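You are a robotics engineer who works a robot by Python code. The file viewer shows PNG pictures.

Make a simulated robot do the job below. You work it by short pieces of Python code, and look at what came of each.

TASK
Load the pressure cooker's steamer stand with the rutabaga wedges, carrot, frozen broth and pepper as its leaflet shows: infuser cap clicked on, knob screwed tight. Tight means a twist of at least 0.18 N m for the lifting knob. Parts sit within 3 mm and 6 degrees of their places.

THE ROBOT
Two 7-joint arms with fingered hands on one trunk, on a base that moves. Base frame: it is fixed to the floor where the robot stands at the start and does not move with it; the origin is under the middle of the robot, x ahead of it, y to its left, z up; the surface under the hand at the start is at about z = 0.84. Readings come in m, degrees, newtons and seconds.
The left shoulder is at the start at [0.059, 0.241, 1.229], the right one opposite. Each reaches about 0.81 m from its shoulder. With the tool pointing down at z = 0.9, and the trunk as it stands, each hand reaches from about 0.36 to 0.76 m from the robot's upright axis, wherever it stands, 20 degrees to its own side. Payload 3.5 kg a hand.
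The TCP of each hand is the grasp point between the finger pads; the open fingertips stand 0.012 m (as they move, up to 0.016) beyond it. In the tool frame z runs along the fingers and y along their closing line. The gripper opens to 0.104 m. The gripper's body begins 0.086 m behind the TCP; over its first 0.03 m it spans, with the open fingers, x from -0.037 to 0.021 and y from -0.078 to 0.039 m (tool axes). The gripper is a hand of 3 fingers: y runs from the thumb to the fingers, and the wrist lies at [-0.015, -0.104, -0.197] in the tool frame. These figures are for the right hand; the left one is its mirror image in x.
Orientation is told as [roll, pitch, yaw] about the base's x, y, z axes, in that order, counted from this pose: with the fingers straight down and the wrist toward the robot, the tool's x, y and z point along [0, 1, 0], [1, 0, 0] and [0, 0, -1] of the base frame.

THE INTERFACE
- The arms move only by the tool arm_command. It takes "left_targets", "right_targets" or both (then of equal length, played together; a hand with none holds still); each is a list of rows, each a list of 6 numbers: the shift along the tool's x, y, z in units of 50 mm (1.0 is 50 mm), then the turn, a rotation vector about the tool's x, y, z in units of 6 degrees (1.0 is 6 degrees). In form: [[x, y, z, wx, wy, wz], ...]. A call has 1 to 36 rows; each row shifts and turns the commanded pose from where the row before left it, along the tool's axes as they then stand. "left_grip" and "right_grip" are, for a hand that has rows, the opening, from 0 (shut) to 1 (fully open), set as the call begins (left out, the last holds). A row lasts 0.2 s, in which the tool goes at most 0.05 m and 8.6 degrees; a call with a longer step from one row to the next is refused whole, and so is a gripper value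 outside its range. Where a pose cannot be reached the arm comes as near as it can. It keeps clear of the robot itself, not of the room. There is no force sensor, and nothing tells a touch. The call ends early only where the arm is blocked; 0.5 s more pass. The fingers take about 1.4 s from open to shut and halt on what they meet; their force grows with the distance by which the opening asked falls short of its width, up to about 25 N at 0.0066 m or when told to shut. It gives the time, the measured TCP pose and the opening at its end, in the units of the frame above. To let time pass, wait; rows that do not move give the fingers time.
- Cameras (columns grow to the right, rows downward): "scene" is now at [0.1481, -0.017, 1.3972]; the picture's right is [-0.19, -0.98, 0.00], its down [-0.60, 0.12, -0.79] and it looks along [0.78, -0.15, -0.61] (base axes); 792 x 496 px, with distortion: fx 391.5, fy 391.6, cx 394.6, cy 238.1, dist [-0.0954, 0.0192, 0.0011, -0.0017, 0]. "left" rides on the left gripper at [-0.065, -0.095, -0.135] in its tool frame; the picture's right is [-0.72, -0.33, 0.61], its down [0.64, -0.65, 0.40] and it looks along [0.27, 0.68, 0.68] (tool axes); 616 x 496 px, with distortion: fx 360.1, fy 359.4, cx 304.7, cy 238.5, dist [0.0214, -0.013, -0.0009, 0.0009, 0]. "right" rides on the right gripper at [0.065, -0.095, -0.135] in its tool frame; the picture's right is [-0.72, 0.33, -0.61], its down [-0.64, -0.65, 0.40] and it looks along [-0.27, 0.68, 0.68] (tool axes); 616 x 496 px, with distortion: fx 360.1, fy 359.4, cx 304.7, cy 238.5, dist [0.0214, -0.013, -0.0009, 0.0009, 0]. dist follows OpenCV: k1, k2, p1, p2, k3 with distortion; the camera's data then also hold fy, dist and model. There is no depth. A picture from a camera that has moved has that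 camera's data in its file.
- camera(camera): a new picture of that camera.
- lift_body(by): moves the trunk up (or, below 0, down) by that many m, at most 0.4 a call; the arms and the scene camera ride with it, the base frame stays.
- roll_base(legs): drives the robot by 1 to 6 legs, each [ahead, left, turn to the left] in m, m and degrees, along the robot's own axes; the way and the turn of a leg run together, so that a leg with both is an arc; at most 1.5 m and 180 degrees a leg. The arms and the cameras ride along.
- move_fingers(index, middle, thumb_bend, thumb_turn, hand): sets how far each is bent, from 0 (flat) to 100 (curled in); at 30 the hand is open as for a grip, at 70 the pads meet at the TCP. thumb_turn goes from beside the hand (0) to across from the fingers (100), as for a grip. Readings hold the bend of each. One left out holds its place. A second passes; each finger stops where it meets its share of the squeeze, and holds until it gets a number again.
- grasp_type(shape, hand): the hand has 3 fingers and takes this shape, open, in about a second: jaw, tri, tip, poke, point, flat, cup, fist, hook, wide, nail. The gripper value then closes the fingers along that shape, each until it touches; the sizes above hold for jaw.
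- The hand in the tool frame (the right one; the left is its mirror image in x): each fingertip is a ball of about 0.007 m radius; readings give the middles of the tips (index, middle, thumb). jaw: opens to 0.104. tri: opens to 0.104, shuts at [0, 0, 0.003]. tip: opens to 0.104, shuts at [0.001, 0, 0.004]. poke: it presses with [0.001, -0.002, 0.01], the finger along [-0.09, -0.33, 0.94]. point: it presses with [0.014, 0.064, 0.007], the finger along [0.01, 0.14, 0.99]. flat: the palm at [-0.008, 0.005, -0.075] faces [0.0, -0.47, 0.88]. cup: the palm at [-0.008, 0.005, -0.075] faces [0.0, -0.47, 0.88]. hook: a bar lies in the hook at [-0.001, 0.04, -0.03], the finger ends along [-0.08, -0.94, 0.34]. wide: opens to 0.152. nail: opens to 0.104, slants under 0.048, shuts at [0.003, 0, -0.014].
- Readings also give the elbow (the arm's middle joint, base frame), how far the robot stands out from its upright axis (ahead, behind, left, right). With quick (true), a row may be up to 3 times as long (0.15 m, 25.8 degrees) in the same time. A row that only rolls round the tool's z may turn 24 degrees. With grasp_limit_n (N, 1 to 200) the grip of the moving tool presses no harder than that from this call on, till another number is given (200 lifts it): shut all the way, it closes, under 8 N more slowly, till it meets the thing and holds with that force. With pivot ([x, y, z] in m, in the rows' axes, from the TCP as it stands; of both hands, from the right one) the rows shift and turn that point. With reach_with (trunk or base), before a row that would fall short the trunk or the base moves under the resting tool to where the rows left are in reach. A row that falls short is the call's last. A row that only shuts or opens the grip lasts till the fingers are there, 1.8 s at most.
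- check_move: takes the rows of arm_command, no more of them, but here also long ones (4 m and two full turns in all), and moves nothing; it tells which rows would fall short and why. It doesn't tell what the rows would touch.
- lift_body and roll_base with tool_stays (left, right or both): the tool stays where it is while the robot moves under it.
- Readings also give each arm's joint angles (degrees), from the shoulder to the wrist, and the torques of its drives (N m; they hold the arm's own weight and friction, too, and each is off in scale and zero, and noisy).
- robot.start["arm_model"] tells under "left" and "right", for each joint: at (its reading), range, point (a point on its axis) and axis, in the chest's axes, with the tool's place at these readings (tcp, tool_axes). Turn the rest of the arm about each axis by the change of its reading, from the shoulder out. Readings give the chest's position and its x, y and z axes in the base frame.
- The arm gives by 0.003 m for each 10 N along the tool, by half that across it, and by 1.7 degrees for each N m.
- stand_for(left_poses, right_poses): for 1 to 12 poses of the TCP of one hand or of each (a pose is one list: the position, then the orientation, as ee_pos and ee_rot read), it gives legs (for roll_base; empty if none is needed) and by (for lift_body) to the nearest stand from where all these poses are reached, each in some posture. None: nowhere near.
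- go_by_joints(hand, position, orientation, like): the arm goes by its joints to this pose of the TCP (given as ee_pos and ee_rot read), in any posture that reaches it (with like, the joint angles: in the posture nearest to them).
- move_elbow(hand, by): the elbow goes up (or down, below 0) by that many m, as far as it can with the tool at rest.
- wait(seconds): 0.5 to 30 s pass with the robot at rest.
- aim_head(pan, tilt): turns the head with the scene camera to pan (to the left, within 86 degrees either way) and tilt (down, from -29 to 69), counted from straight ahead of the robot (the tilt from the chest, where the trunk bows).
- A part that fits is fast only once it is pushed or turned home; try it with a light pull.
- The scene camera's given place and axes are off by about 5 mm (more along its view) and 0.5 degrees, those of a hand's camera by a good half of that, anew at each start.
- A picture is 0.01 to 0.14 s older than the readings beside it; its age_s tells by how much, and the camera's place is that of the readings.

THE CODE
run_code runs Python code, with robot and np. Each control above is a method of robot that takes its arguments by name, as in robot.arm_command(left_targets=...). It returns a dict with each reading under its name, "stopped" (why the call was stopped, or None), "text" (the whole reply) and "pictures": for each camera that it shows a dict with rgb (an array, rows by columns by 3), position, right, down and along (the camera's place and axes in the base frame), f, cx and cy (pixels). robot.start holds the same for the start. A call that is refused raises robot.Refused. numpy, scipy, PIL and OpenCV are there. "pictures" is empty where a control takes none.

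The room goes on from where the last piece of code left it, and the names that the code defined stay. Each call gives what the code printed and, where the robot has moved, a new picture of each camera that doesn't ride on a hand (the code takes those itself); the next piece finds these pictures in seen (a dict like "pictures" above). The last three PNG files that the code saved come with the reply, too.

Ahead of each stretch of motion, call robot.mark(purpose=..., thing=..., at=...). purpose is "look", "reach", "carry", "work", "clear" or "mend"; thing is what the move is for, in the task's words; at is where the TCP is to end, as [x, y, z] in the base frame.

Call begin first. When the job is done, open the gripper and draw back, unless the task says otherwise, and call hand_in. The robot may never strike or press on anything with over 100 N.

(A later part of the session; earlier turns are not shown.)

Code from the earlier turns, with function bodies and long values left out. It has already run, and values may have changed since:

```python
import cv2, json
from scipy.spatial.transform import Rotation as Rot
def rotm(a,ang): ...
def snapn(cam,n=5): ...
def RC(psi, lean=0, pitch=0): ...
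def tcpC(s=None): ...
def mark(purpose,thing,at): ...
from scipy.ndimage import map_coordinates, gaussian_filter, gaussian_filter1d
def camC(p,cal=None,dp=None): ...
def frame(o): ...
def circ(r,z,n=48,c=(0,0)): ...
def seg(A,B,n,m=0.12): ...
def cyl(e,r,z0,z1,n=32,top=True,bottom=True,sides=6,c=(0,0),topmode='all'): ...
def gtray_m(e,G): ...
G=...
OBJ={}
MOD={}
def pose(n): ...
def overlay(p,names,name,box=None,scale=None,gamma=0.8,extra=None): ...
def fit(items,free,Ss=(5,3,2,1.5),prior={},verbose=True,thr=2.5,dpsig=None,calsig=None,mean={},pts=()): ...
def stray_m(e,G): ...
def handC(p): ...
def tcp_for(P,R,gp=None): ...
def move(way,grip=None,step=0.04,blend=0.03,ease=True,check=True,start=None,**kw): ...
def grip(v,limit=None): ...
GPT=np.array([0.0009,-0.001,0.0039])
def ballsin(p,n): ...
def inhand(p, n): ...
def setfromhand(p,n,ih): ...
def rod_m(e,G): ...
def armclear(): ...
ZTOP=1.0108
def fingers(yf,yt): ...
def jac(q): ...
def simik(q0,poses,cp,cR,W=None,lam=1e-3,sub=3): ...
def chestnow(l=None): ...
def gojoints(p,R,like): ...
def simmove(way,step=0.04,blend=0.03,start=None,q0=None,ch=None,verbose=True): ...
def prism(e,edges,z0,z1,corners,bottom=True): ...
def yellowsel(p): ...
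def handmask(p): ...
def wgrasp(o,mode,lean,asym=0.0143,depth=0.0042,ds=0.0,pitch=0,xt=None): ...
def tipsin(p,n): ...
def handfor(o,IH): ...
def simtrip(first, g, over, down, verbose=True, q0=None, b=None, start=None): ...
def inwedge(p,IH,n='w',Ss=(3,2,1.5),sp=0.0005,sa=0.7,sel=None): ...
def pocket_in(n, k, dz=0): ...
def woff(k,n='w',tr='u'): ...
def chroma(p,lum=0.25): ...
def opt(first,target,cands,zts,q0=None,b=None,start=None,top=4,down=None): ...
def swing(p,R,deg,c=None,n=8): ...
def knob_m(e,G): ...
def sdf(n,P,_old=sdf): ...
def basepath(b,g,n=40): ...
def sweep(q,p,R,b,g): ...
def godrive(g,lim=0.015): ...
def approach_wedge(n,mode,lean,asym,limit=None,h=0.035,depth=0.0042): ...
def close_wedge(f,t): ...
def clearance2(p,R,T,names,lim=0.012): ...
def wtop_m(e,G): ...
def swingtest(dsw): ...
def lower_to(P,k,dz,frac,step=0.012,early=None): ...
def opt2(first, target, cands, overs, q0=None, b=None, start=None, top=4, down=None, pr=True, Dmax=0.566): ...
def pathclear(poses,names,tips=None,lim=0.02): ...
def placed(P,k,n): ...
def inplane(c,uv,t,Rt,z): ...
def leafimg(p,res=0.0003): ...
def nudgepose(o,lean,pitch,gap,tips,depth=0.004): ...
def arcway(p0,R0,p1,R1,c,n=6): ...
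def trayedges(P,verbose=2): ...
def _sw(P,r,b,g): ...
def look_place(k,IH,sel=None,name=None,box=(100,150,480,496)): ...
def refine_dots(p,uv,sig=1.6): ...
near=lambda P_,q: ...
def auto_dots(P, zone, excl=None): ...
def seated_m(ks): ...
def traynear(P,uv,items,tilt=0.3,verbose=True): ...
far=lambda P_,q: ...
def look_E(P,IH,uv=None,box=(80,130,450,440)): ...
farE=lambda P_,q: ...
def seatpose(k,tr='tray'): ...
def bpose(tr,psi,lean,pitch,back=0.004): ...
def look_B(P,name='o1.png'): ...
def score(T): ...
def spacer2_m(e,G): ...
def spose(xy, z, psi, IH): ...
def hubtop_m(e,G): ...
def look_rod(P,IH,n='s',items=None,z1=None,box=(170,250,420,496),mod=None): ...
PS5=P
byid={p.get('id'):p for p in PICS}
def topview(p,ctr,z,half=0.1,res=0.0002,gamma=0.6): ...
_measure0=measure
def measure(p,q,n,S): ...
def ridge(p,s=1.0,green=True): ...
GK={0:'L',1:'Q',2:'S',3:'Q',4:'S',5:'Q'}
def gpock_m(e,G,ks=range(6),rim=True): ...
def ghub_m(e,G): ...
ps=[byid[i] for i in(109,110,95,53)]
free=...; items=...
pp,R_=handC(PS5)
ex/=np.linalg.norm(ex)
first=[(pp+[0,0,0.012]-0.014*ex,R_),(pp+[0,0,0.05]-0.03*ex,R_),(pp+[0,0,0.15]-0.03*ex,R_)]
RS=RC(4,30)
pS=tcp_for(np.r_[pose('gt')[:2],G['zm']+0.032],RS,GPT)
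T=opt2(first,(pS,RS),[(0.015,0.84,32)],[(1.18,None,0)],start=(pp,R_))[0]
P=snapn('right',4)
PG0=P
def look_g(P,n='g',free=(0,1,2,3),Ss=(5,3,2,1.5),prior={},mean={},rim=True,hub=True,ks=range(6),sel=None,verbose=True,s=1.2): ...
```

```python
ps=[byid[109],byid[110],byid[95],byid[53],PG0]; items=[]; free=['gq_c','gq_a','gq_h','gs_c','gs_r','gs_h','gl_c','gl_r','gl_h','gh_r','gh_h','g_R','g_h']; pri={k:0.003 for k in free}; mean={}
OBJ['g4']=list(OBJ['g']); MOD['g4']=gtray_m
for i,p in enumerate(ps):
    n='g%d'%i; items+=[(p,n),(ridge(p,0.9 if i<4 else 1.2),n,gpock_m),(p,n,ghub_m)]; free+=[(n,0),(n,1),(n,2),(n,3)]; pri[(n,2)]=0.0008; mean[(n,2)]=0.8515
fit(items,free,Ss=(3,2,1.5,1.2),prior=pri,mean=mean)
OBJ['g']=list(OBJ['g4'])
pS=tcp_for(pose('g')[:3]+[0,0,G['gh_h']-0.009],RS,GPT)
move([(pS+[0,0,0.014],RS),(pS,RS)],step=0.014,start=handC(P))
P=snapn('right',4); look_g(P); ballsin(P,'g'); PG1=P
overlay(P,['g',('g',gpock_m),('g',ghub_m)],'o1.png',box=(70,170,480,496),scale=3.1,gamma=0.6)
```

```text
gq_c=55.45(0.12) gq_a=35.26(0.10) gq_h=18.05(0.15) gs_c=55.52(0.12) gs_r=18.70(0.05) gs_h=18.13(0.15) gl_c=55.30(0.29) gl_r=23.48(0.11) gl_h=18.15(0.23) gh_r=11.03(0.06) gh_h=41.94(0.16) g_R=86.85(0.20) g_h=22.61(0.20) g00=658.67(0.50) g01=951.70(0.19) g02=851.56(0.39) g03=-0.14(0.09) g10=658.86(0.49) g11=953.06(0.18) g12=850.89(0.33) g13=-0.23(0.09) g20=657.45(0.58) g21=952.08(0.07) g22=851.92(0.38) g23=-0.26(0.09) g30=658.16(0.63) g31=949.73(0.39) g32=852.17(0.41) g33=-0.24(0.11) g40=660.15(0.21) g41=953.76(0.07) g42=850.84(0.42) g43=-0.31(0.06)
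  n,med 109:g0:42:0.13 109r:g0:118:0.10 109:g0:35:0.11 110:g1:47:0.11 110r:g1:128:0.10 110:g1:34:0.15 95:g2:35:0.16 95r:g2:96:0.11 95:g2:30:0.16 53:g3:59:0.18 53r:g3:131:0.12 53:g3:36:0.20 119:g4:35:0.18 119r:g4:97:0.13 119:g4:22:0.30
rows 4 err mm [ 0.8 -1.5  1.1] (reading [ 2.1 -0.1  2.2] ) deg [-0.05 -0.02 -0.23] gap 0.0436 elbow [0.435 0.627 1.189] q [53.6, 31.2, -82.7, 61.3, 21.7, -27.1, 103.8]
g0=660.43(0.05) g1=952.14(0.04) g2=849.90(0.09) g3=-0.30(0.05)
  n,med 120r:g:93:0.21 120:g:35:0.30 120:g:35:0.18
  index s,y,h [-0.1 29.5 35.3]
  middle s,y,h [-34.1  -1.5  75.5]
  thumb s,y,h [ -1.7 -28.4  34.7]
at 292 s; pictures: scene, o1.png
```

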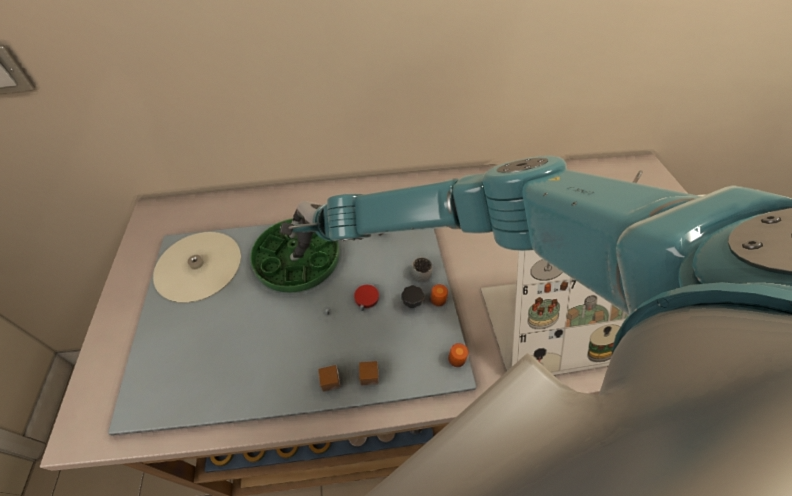

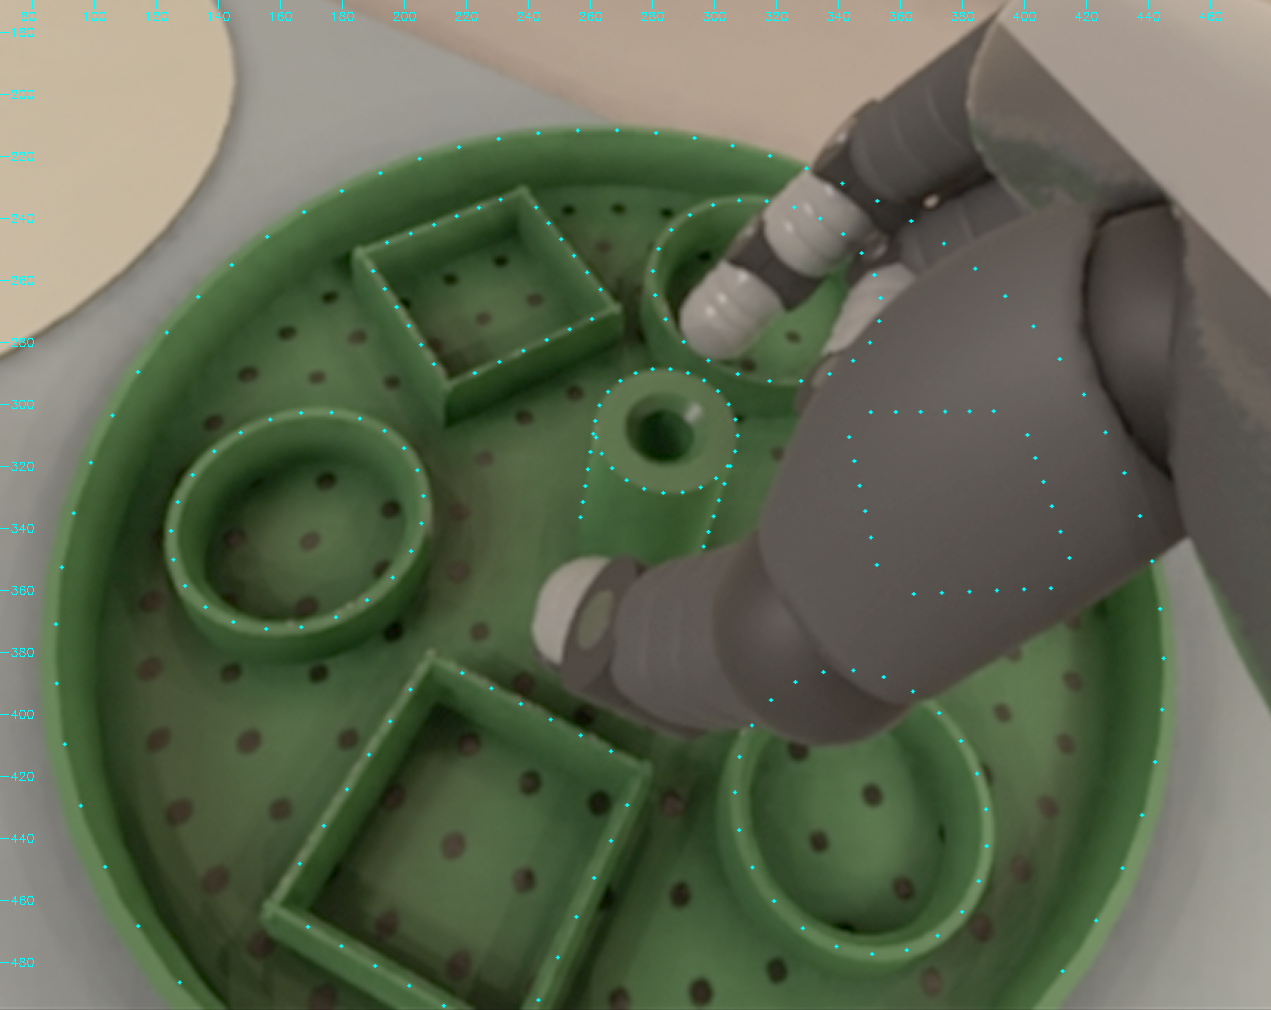

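```python
G.update(g_R=0.0895,gr_r=0.0883,gr_h=0.021)
def grim_m(e,G):
    P_,T_,N_=circ(G['gr_r'],G['gr_h'],64); return [(P_,T_,np.ones(64,bool))]
def gout_m(e,G):
    P_,T_,N_=circ(G['g_R'],G['gr_h'],64); f=((e-P_)*N_).sum(1)/np.linalg.norm(e-P_,axis=1); P2,T2,_=circ(G['g_R'],0,64)
    return [(P_,T_,f<-0.1),(P2,T2,f>0.25)]
ps=[byid[109],byid[110],byid[95],byid[53],PG0,PG1]; items=[]; free=['gq_c','gq_a','gq_h','gs_c','gs_r','gs_h','gl_c','gl_r','gl_h','gh_r','gh_h','g_R','gr_r','gr_h']; pri={k:0.003 for k in free}; mean={}
OBJ['g5']=list(OBJ['g']); MOD['g5']=gtray_m
for i,p in enumerate(ps):
    n='g%d'%i; r=ridge(p,0.9 if i<4 else 1.3); items+=[(p,n,gout_m),(r,n,gpock_m),(r,n,grim_m),(p,n,ghub_m)]; free+=[(n,0),(n,1),(n,2),(n,3)]; pri[(n,2)]=0.0008; mean[(n,2)]=0.8515
fit(items,free,Ss=(2.5,1.5,1.2),prior=pri,mean=mean)
OBJ['g']=list(OBJ['g5']); ballsin(PG1,'g')
overlay(PG1,[('g',gout_m),('g',grim_m),('g',gpock_m),('g',ghub_m)],'o1.png',box=(70,170,480,496),scale=3.1,gamma=0.6)
```

```text
gq_c=55.99(0.11) gq_a=35.60(0.09) gq_h=15.98(0.12) gs_c=56.05(0.11) gs_r=18.87(0.05) gs_h=16.05(0.12) gl_c=55.84(0.26) gl_r=23.74(0.10) gl_h=16.13(0.21) gh_r=11.13(0.05) gh_h=40.09(0.13) g_R=89.84(0.18) gr_r=88.47(0.16) gr_h=19.54(0.14) g00=661.52(0.45) g01=952.72(0.18) g02=851.43(0.36) g03=-0.14(0.10) g10=661.40(0.45) g11=953.92(0.17) g12=851.35(0.30) g13=-0.24(0.09) g20=660.21(0.53) g21=952.19(0.07) g22=852.33(0.35) g23=-0.27(0.09) g30=661.13(0.57) g31=951.55(0.35) g32=852.35(0.38) g33=-0.25(0.11) g40=661.00(0.18) g41=953.95(0.06) g42=851.12(0.38) g43=-0.32(0.06) g50=661.25(0.18) g51=952.32(0.06) g52=850.48(0.33) g53=-0.31(0.06)
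  n,med 109:g0:40:0.09 109r:g0:117:0.10 109r:g0:17:0.23 109:g0:36:0.16 110:g1:43:0.09 110r:g1:127:0.09 110r:g1:21:0.17 110:g1:33:0.15 95:g2:33:0.11 95r:g2:96:0.10 95r:g2:29:0.16 95:g2:32:0.16 53:g3:54:0.12 53r:g3:130:0.12 53r:g3:34:0.11 53:g3:35:0.17 119:g4:27:0.20 119r:g4:98:0.12 119r:g4:22:0.30 119:g4:22:0.31 120:g5:32:0.20 120r:g5:92:0.18 120r:g5:20:0.37 120:g5:34:0.20
  index s,y,h [-0.2 28.6 34.7]
  middle s,y,h [-34.3  -2.4  74.9]
  thumb s,y,h [ -1.9 -29.3  34.1]
at 292 s; pictures: o1.png
```

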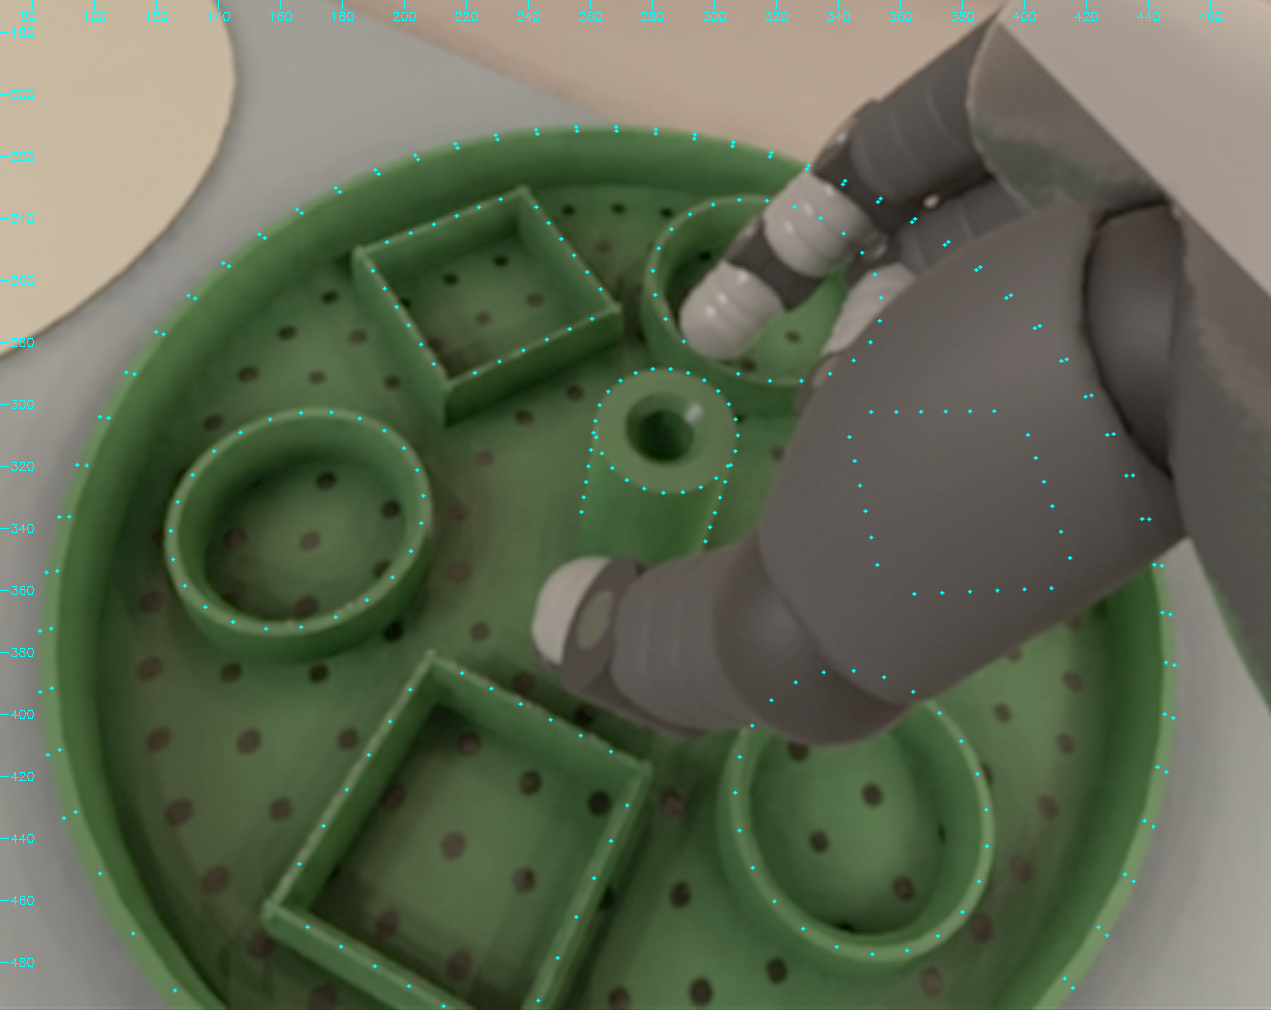

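```python
def look_g(P,n='g',free=(0,1,2,3),Ss=(5,3,2,1.5),prior={},mean={},rim=True,hub=True,ks=range(6),sel=None,verbose=True,s=1.3):
    r=ridge(P,s); items=[(r,n,lambda e,G:gpock_m(e,G,ks),sel)]+([(P,n,gout_m,sel)] if rim else [])+([(P,n,ghub_m,sel)] if hub else [])
    pr={(n,2):0.001,(n,3):3,(n,4):1,(n,5):1}; pr.update(prior)
    fit(items,[(n,i) for i in free],Ss=Ss,prior=pr,mean=mean,verbose=verbose)
def show_g(P,n='g',extra=[],box=(70,170,480,496),scale=3.1): overlay(P,[(n,gout_m),(n,gpock_m),(n,ghub_m)]+extra,'o1.png',box=box,scale=scale,gamma=0.6)
grip(0.0,12)
P=snapn('right',3); look_g(P,free=range(6),Ss=(8,5,3,2,1.5)); ballsin(P,'g'); IH=inhand(P,'g'); pp,R_=handC(P)
pR,RR=handfor(np.r_[OBJ['tray'][:2],0.9185,11.05,0,0],IH)
mark('carry','green tray',pR)
move([(pp+[0,0,0.035],R_)],step=0.008,start=(pp,R_))
P=snapn('right',3); setfromhand(P,'g',IH); look_g(P,free=range(6),Ss=(12,8,5,3,2,1.5),prior={('g',4):3,('g',5):3}); ballsin(P,'g')
print((inhand(P,'g')[0]-IH[0])*1000,np.degrees(Rot.from_matrix(inhand(P,'g')[1]@IH[1].T).as_rotvec())); show_g(P)
```

```text
gap 0.0196 bend [64.0, 96.0, 62.0, 100.0] tips [[-0.0001, 0.0136, 0.0038], [-0.0075, -0.0026, -0.0532], [-0.0012, -0.017, 0.002]]
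g0=660.96(0.06) g1=951.58(0.05) g2=850.61(0.11) g3=-1.25(0.05) g4=-0.16(0.11) g5=0.04(0.11)
  n,med 121r:g:95:0.14 121:g:32:0.17 121:g:18:0.33
  index s,y,h [-0.2 14.5 33.7]
  middle s,y,h [-35.1  -1.7  79.4]
  thumb s,y,h [ -2.  -16.1  34.7]
rows 6 err mm [1.4 2.3 0.5] (reading [3.2 4.4 1. ] ) deg [0.16 0.12 0.41] gap 0.0192 elbow [0.444 0.611 1.203] q [56.5, 34.8, -82.5, 68.9, 25.4, -31.9, 101.4]
g0=661.66(0.06) g1=954.18(0.05) g2=886.04(0.11) g3=-6.24(0.05) g4=-0.69(0.10) g5=1.34(0.11)
  n,med 122r:g:97:0.14 122:g:33:0.13 122:g:13:0.27
  index s,y,h [-0.5 15.1 33.8]
  middle s,y,h [-38.5  -0.4  83.8]
  thumb s,y,h [  0.1 -13.9  36. ]
[ 0.1397 -0.5446  0.2277] [-1.6747 -0.6624  5.2755]
at 296 s; pictures: scene, o1.png
```

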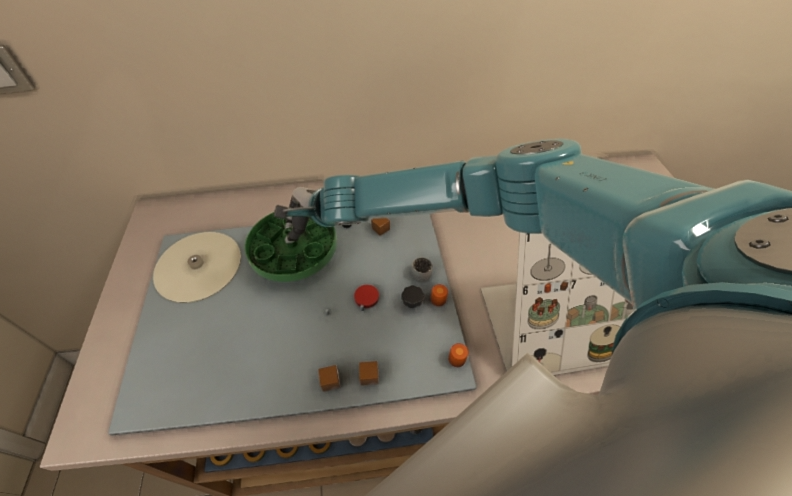

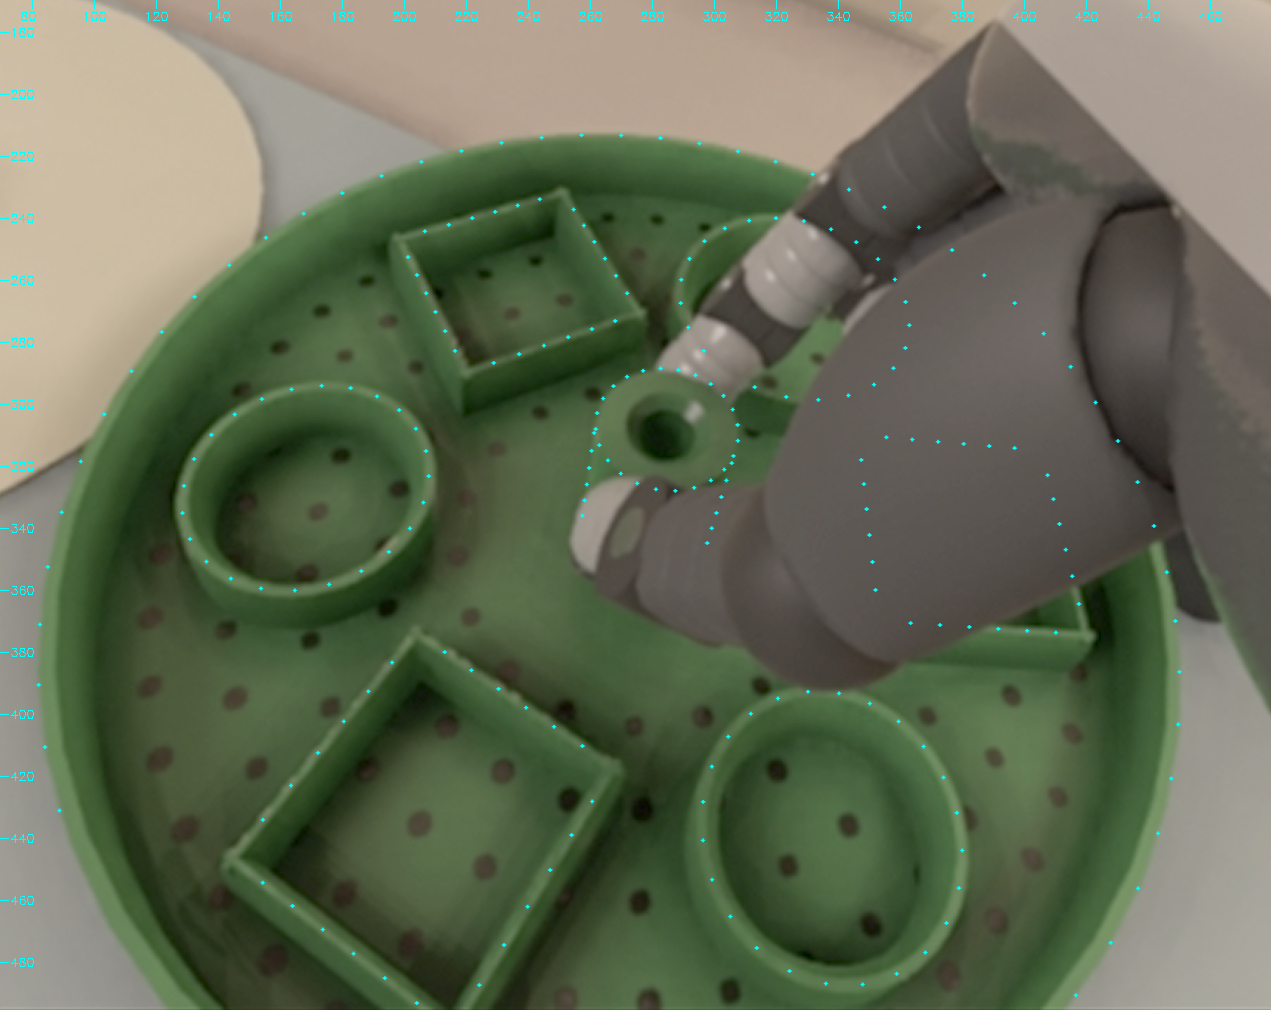

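```python
IH=inhand(P,'g'); pp,R_=handC(P); PG2=P
def level(IH,R):  # hand orientation is kept at lean 30; the part's tilt is measured, not corrected
    return
Rp=rotm([0,0,1],np.radians(11.05-pose('g')[3]))@R_
pR=np.r_[OBJ['tray'][:2],0.9185]-Rp@IH[0]; print(np.degrees(np.arctan2(Rp[1,1],Rp[0,1])),pR)
HELD=[0.097]
o2=opt2([(pp+[0,0,0.06],R_)],(pR,Rp),[(0.015,v,h) for v in(-0.1,-0.05,0.0,0.05) for h in(35,40,45,52)],[(1.14,None,0),(1.17,None,0)],start=(pp,R_),down=[(pR,Rp)],top=6)
```

```text
21.510627869815398 [0.6573 0.2436 0.9557]
1.21 g [ 0.015  0.    40.   ] over (1.14, None, 0) m 53 leaf 0.047 wall 0.102 rod 0.032 err 0.0000 q2 44 dq 7 q [ 64.  33. -87.  56.  58. -22.  68.]
1.21 g [ 0.015 -0.05  45.   ] over (1.14, None, 0) m 49 leaf 0.047 wall 0.080 rod 0.032 err 0.0000 q2 43 dq 7 q [ 64.  32. -86.  51.  56. -23.  72.]
1.21 g [ 0.015  0.    45.   ] over (1.14, None, 0) m 57 leaf 0.047 wall 0.093 rod 0.032 err 0.0001 q2 53 dq 7 q [ 62.  42. -86.  64.  49. -23.  79.]
1.20 g [ 0.015 -0.1   52.   ] over (1.14, None, 0) m 47 leaf 0.047 wall 0.052 rod 0.032 err 0.0000 q2 46 dq 7 q [ 63.  34. -84.  50.  52. -23.  77.]
1.20 g [ 0.015  0.    40.   ] over (1.17, None, 0) m 53 leaf 0.047 wall 0.102 rod 0.062 err 0.0000 q2 44 dq 6 q [ 64.  33. -86.  56.  58. -22.  68.]
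1.20 g [ 0.015 -0.05  52.   ] over (1.14, None, 0) m 57 leaf 0.047 wall 0.071 rod 0.032 err 0.0000 q2 56 dq 6 q [ 60.  45. -84.  64.  44. -24.  86.]
at 296 s; pictures: none, as the robot has not moved
```

```python
T=opt2([(pp+[0,0,0.06],R_)],(pR,Rp),[(0.015,0.0,42)],[(1.15,None,0)],start=(pp,R_),down=[(pR,Rp)])[0]
move(T['way'],step=0.03,blend=0.05,start=(pp,R_))
godrive(T['g'])
P=snapn('right',3); setfromhand(P,'g',IH); look_g(P,free=range(6),Ss=(12,8,5,3,2,1.5),prior={('g',4):3,('g',5):3,('g',3):6}); ballsin(P,'g')
print((inhand(P,'g')[0]-IH[0])*1000,np.degrees(Rot.from_matrix(inhand(P,'g')[1]@IH[1].T).as_rotvec())); show_g(P); PG3=P
```

```text
1.21 g [ 0.015  0.    42.   ] over (1.15, None, 0) m 57 leaf 0.047 wall 0.098 rod 0.042 err 0.0000 q2 47 dq 7 q [ 63.  37. -86.  59.  54. -22.  73.]
rows 9 err mm [-0.5  0.3  1.6] (reading [-0.3  0.9  3.8] ) deg [-0.29 -0.48 -0.13] gap 0.0195 elbow [0.473 0.566 1.319] q [81.4, 47.8, -80.9, 81.9, 62.3, -47.4, 72.2]
sweep clearance leaf, wall, rod [0.07  0.098 0.046]
base [ 0.004 -0.    41.6  ]
g0=645.57(0.06) g1=238.44(0.05) g2=1114.00(0.11) g3=9.67(0.05) g4=-0.99(0.10) g5=0.13(0.11)
  n,med 123r:g:96:0.12 123:g:32:0.15 123:g:16:0.14
  index s,y,h [ 0.5 14.5 34.4]
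  middle s,y,h [-37.7  -1.5  84.5]
  thumb s,y,h [ -1.  -15.7  36. ]
[-0.713   0.4939  0.2669] [-0.8003 -0.0871  0.3885]
at 303 s; pictures: scene, o1.png
```

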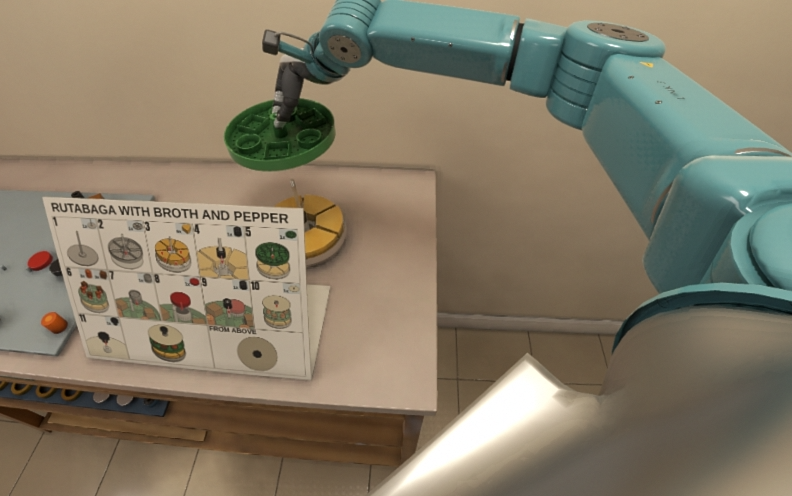

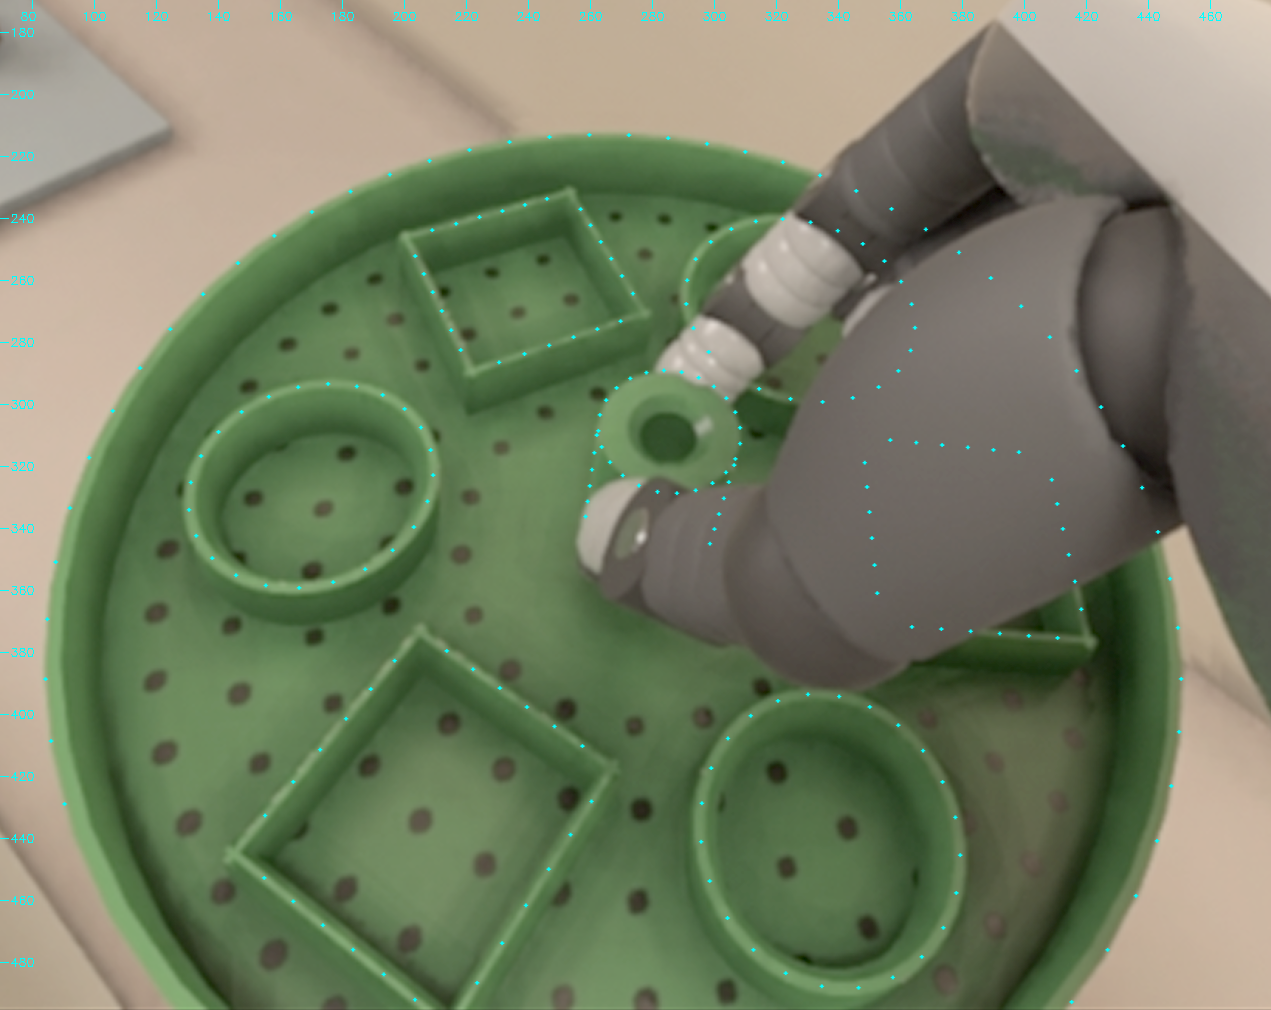

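```python
IH=inhand(P,'g'); pp,R_=handC(P); RODXY=np.array([0.6553,0.2449])
Rp=rotm([0,0,1],np.radians(11.05-pose('g')[3]))@R_
pH=np.r_[RODXY,ZTOP+0.008]-Rp@IH[0]
move([(pH+[0,0,0.03],Rp),(pH,Rp)],step=0.025,start=(pp,R_))
P=snapn('right',3); setfromhand(P,'g',IH); look_g(P,free=range(6),Ss=(5,3,2,1.5),prior={('g',4):2,('g',5):2}); PG4=P
print('hand camera: hub bottom minus rod tip',((pose('g')[:3]-np.r_[RODXY,ZTOP])*1000).round(2),' by reading',((tcpC()[0]+tcpC()[1]@inhand(P,'g')[0]-np.r_[RODXY,ZTOP])*1000).round(2))
Sx=snapn('scene',8)
OBJ['gs']=list(pose('g')); MOD['gs']=gtray_m; OBJ['us']=[RODXY[0],RODXY[1],0.8588,128.8,0,0]; MOD['us']=stray_m; OBJ['rs']=[RODXY[0],RODXY[1],0.8417,0,0,0]; MOD['rs']=rod_m
overlay(Sx,[('gs',gout_m),('us',seated_m([0,-1,-2,-3,-4,-5])),('rs',rod_m)],'o2.png',box=(220,110,370,275),scale=7)
```

```text
rows 5 err mm [-1.6 -1.9  1.5] (reading [-1.2  0.1  2.1] ) deg [-0.03 -0.01 -0.11] gap 0.0184 elbow [ 0.481 -0.147  1.275] q [71.6, 42.8, -81.3, 71.2, 59.9, -35.9, 67.8]
g0=653.80(0.06) g1=243.25(0.05) g2=1020.21(0.11) g3=10.93(0.05) g4=-0.43(0.10) g5=0.02(0.11)
  n,med 124r:g:96:0.13 124:g:32:0.12 124:g:12:0.19
hand camera: hub bottom minus rod tip [-1.5  -1.65  9.41]  by reading [-1.16  0.33 10.07]
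at 304 s; pictures: scene, o2.png
```

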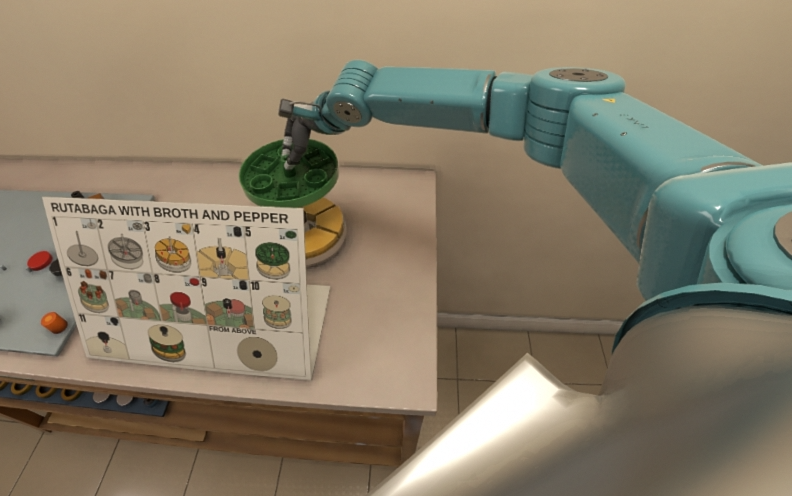

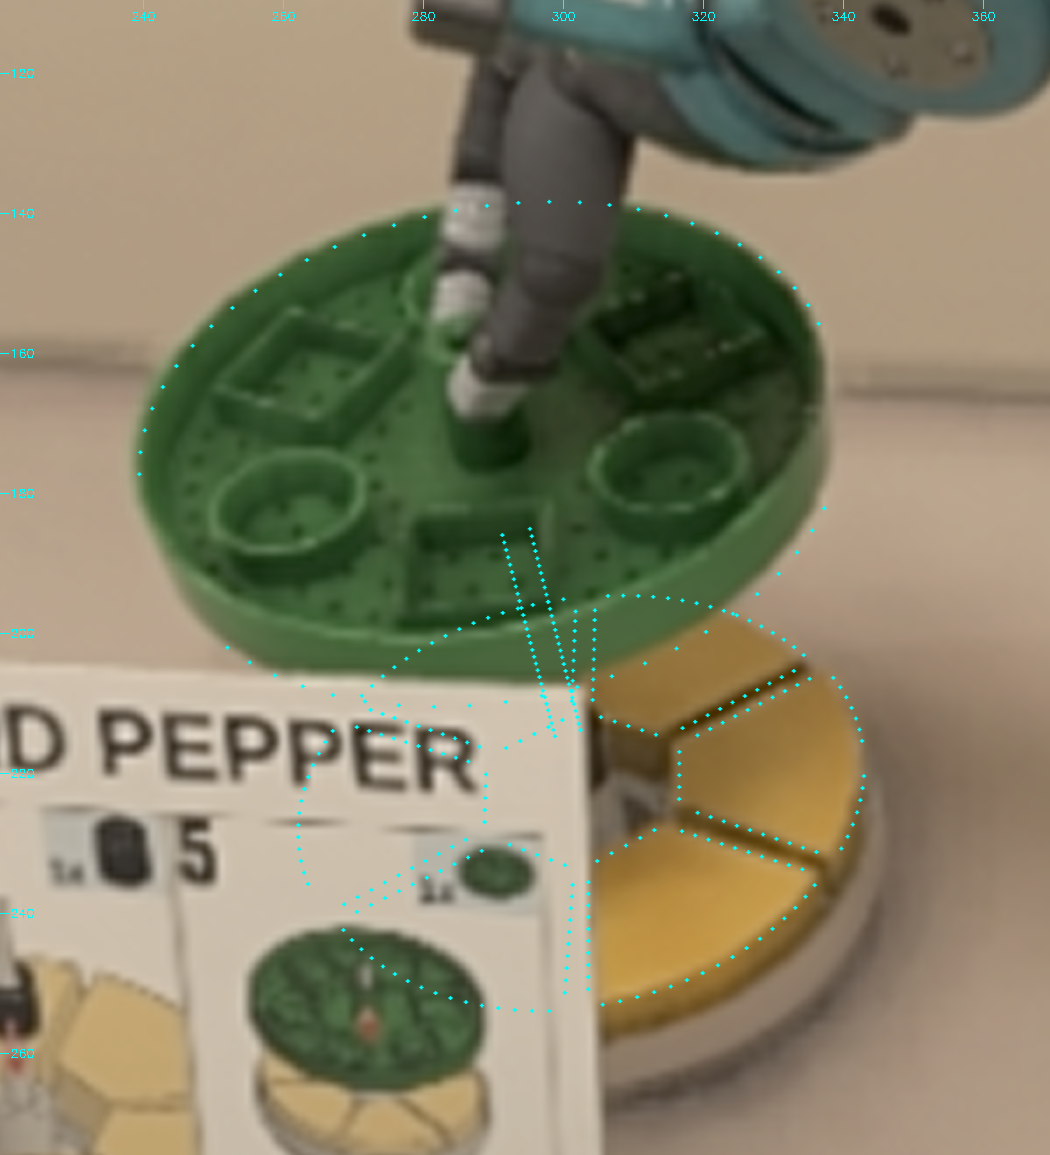

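```python
notleaf=lambda P_,q:(q[:,0]>306)|(q[:,1]<202)
fit([(Sx,'us',seated_m([-2,-3,-4]),lambda P_,q:(q[:,0]>307)&(q[:,1]>205))],[('us',0),('us',1)],Ss=(2,1.2))
fit([(Sx,'gs',gout_m,lambda P_,q:notleaf(P_,q)&~((q[:,0]>278)&(q[:,0]<315)&(q[:,1]<150))),(ridge(Sx,0.7),'gs',gpock_m)],[('gs',0),('gs',1)],Ss=(2.5,1.5,1.2))
print((pose('gs')[:2]-pose('us')[:2])*1000, camC(Sx)['position'])
overlay(Sx,[('gs',gout_m),('gs',gpock_m),('us',seated_m([-2,-3,-4]))],'o2.png',box=(220,110,370,275),scale=7)
```

```text
us0=656.28(0.36) us1=247.25(0.33)
  n,med 125:us:51:0.18
gs0=656.24(0.21) gs1=245.74(0.17)
  n,med 125:gs:33:0.30 125r:gs:124:0.16
[-0.033 -1.508] [0.1123 0.021  1.5002]
at 304 s; pictures: o2.png
```

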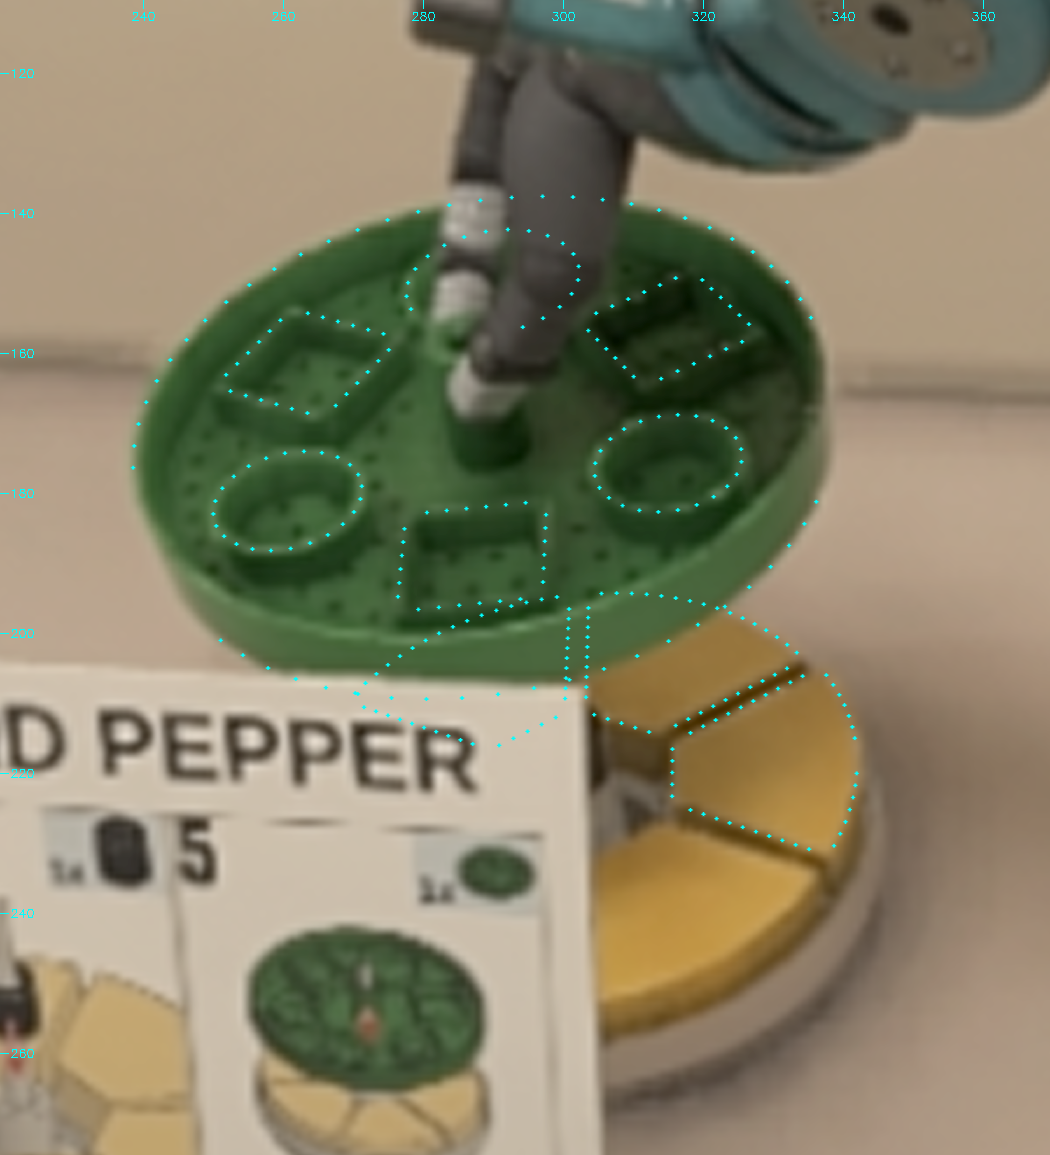

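```python
IH=inhand(P,'g'); pp,R_=handC(P); dl=np.array([0.0008,0.0011,0])
move([(pp+dl+[0,0,-0.005],R_),(pp+dl+[0,0,-0.0175],R_)],step=0.004,blend=0.002,start=(pp,R_))
P=snapn('right',3); setfromhand(P,'g',IH); look_g(P,free=range(6),Ss=(8,5,3,2,1.5),prior={('g',4):3,('g',5):3,('g',2):0.003})
print((inhand(P,'g')[0]-IH[0])*1000,np.degrees(Rot.from_matrix(inhand(P,'g')[1]@IH[1].T).as_rotvec()),((pose('g')[:3]-np.r_[RODXY,ZTOP])*1000).round(2)); show_g(P)
```

```text
rows 6 err mm [ 0.4  1.2 -2.3] (reading [ 2.   2.4 -0.8] ) deg [-0.1   0.07  0.04] gap 0.0185 elbow [ 0.478 -0.139  1.27 ] q [71.3, 41.4, -83.9, 68.5, 60.1, -32.8, 68.3]
g0=655.34(0.06) g1=244.31(0.05) g2=1000.35(0.11) g3=10.86(0.05) g4=-2.44(0.10) g5=-0.56(0.11)
  n,med 126r:g:96:0.12 126:g:33:0.19 126:g:13:0.13
[-1.1478 -0.0917 -0.5664] [ 0.0526 -2.0161  0.1386] [  0.04  -0.59 -10.45]
at 305 s; pictures: scene, o1.png
```

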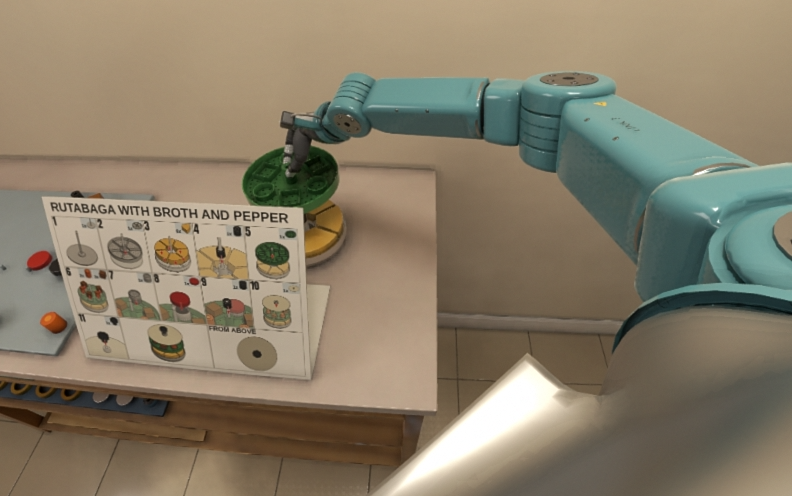

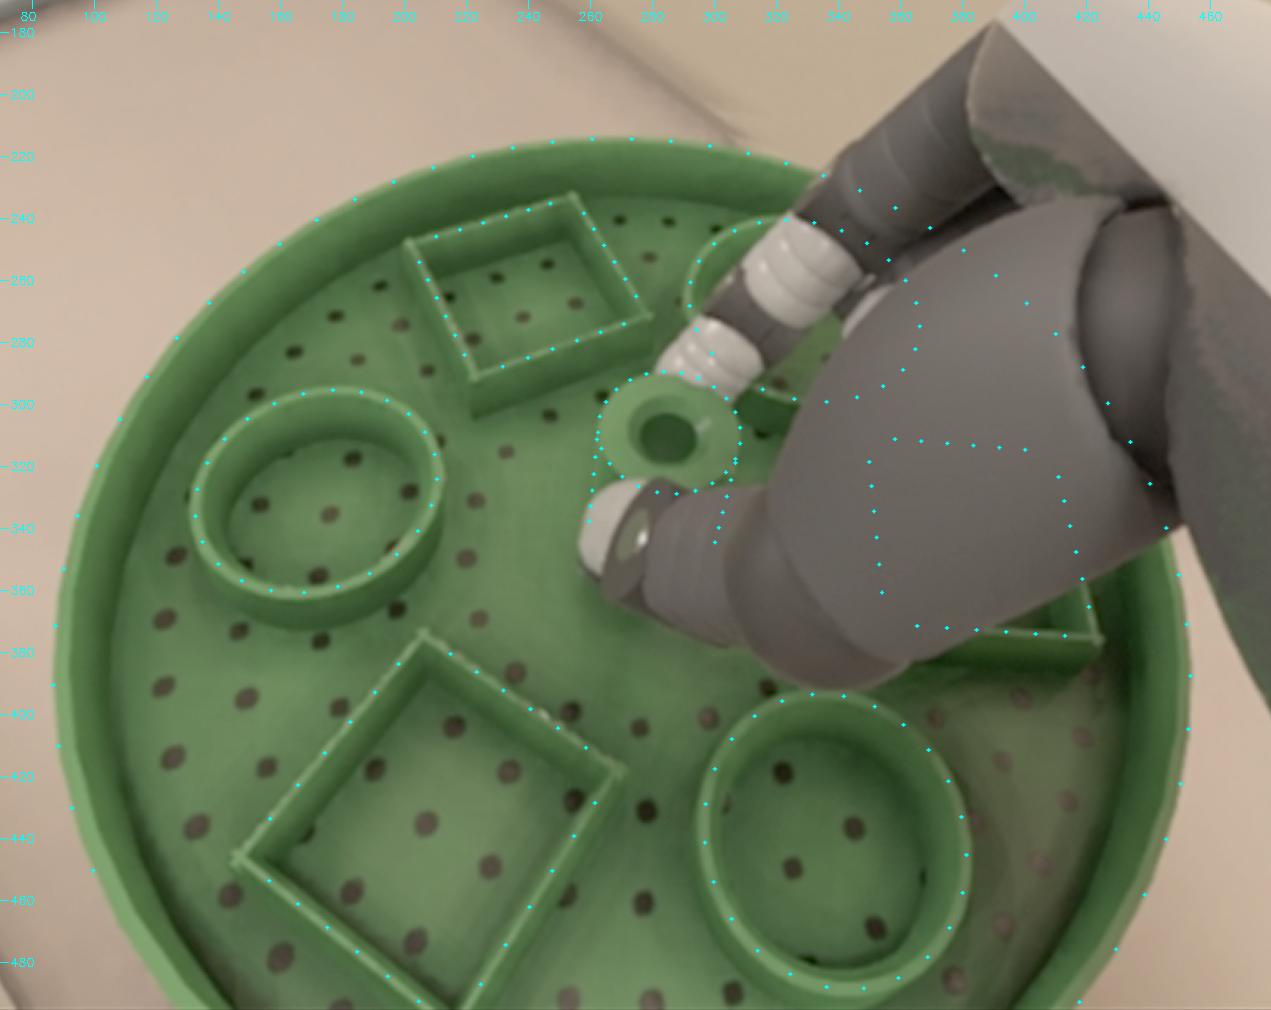

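```python
pp,R_=handC(P); t,Rg=frame(pose('g')); top=t+Rg@np.array([0,0,0.035]); dl=np.r_[(t-top)[:2]*0.9,0]; print(dl*1000)
IH0=IH
move([(pp+dl+[0,0,-0.006],R_),(pp+dl+[0,0,-0.04],R_)],step=0.008,blend=0.003,start=(pp,R_))
P=snapn('right',3); setfromhand(P,'g',IH0); look_g(P,free=range(6),Ss=(8,5,3,2,1.5),prior={('g',4):3,('g',5):3,('g',2):0.003})
print((inhand(P,'g')[0]-IH0[0])*1000,np.degrees(Rot.from_matrix(inhand(P,'g')[1]@IH0[1].T).as_rotvec()),((pose('g')[:3]-np.r_[RODXY,ZTOP])*1000).round(2)); show_g(P)
```

```text
[ 0.3086 -1.3387  0.    ]
rows 7 err mm [-0.   0.8  1.2] (reading [0.8 1.8 1.5] ) deg [ 0.02 -0.01  0.11] gap 0.0192 elbow [ 0.473 -0.128  1.252] q [67.3, 38.6, -83.8, 62.7, 59.9, -28.0, 66.1]
g0=654.76(0.05) g1=244.32(0.05) g2=961.82(0.11) g3=8.83(0.05) g4=-1.04(0.10) g5=-0.40(0.11)
  n,med 127r:g:95:0.11 127:g:32:0.12 127:g:15:0.19
[-0.3441 -0.7334 -0.3931] [-1.356  -0.6931  1.8048] [ -0.54  -0.58 -48.98]
at 307 s; pictures: scene, o1.png
```

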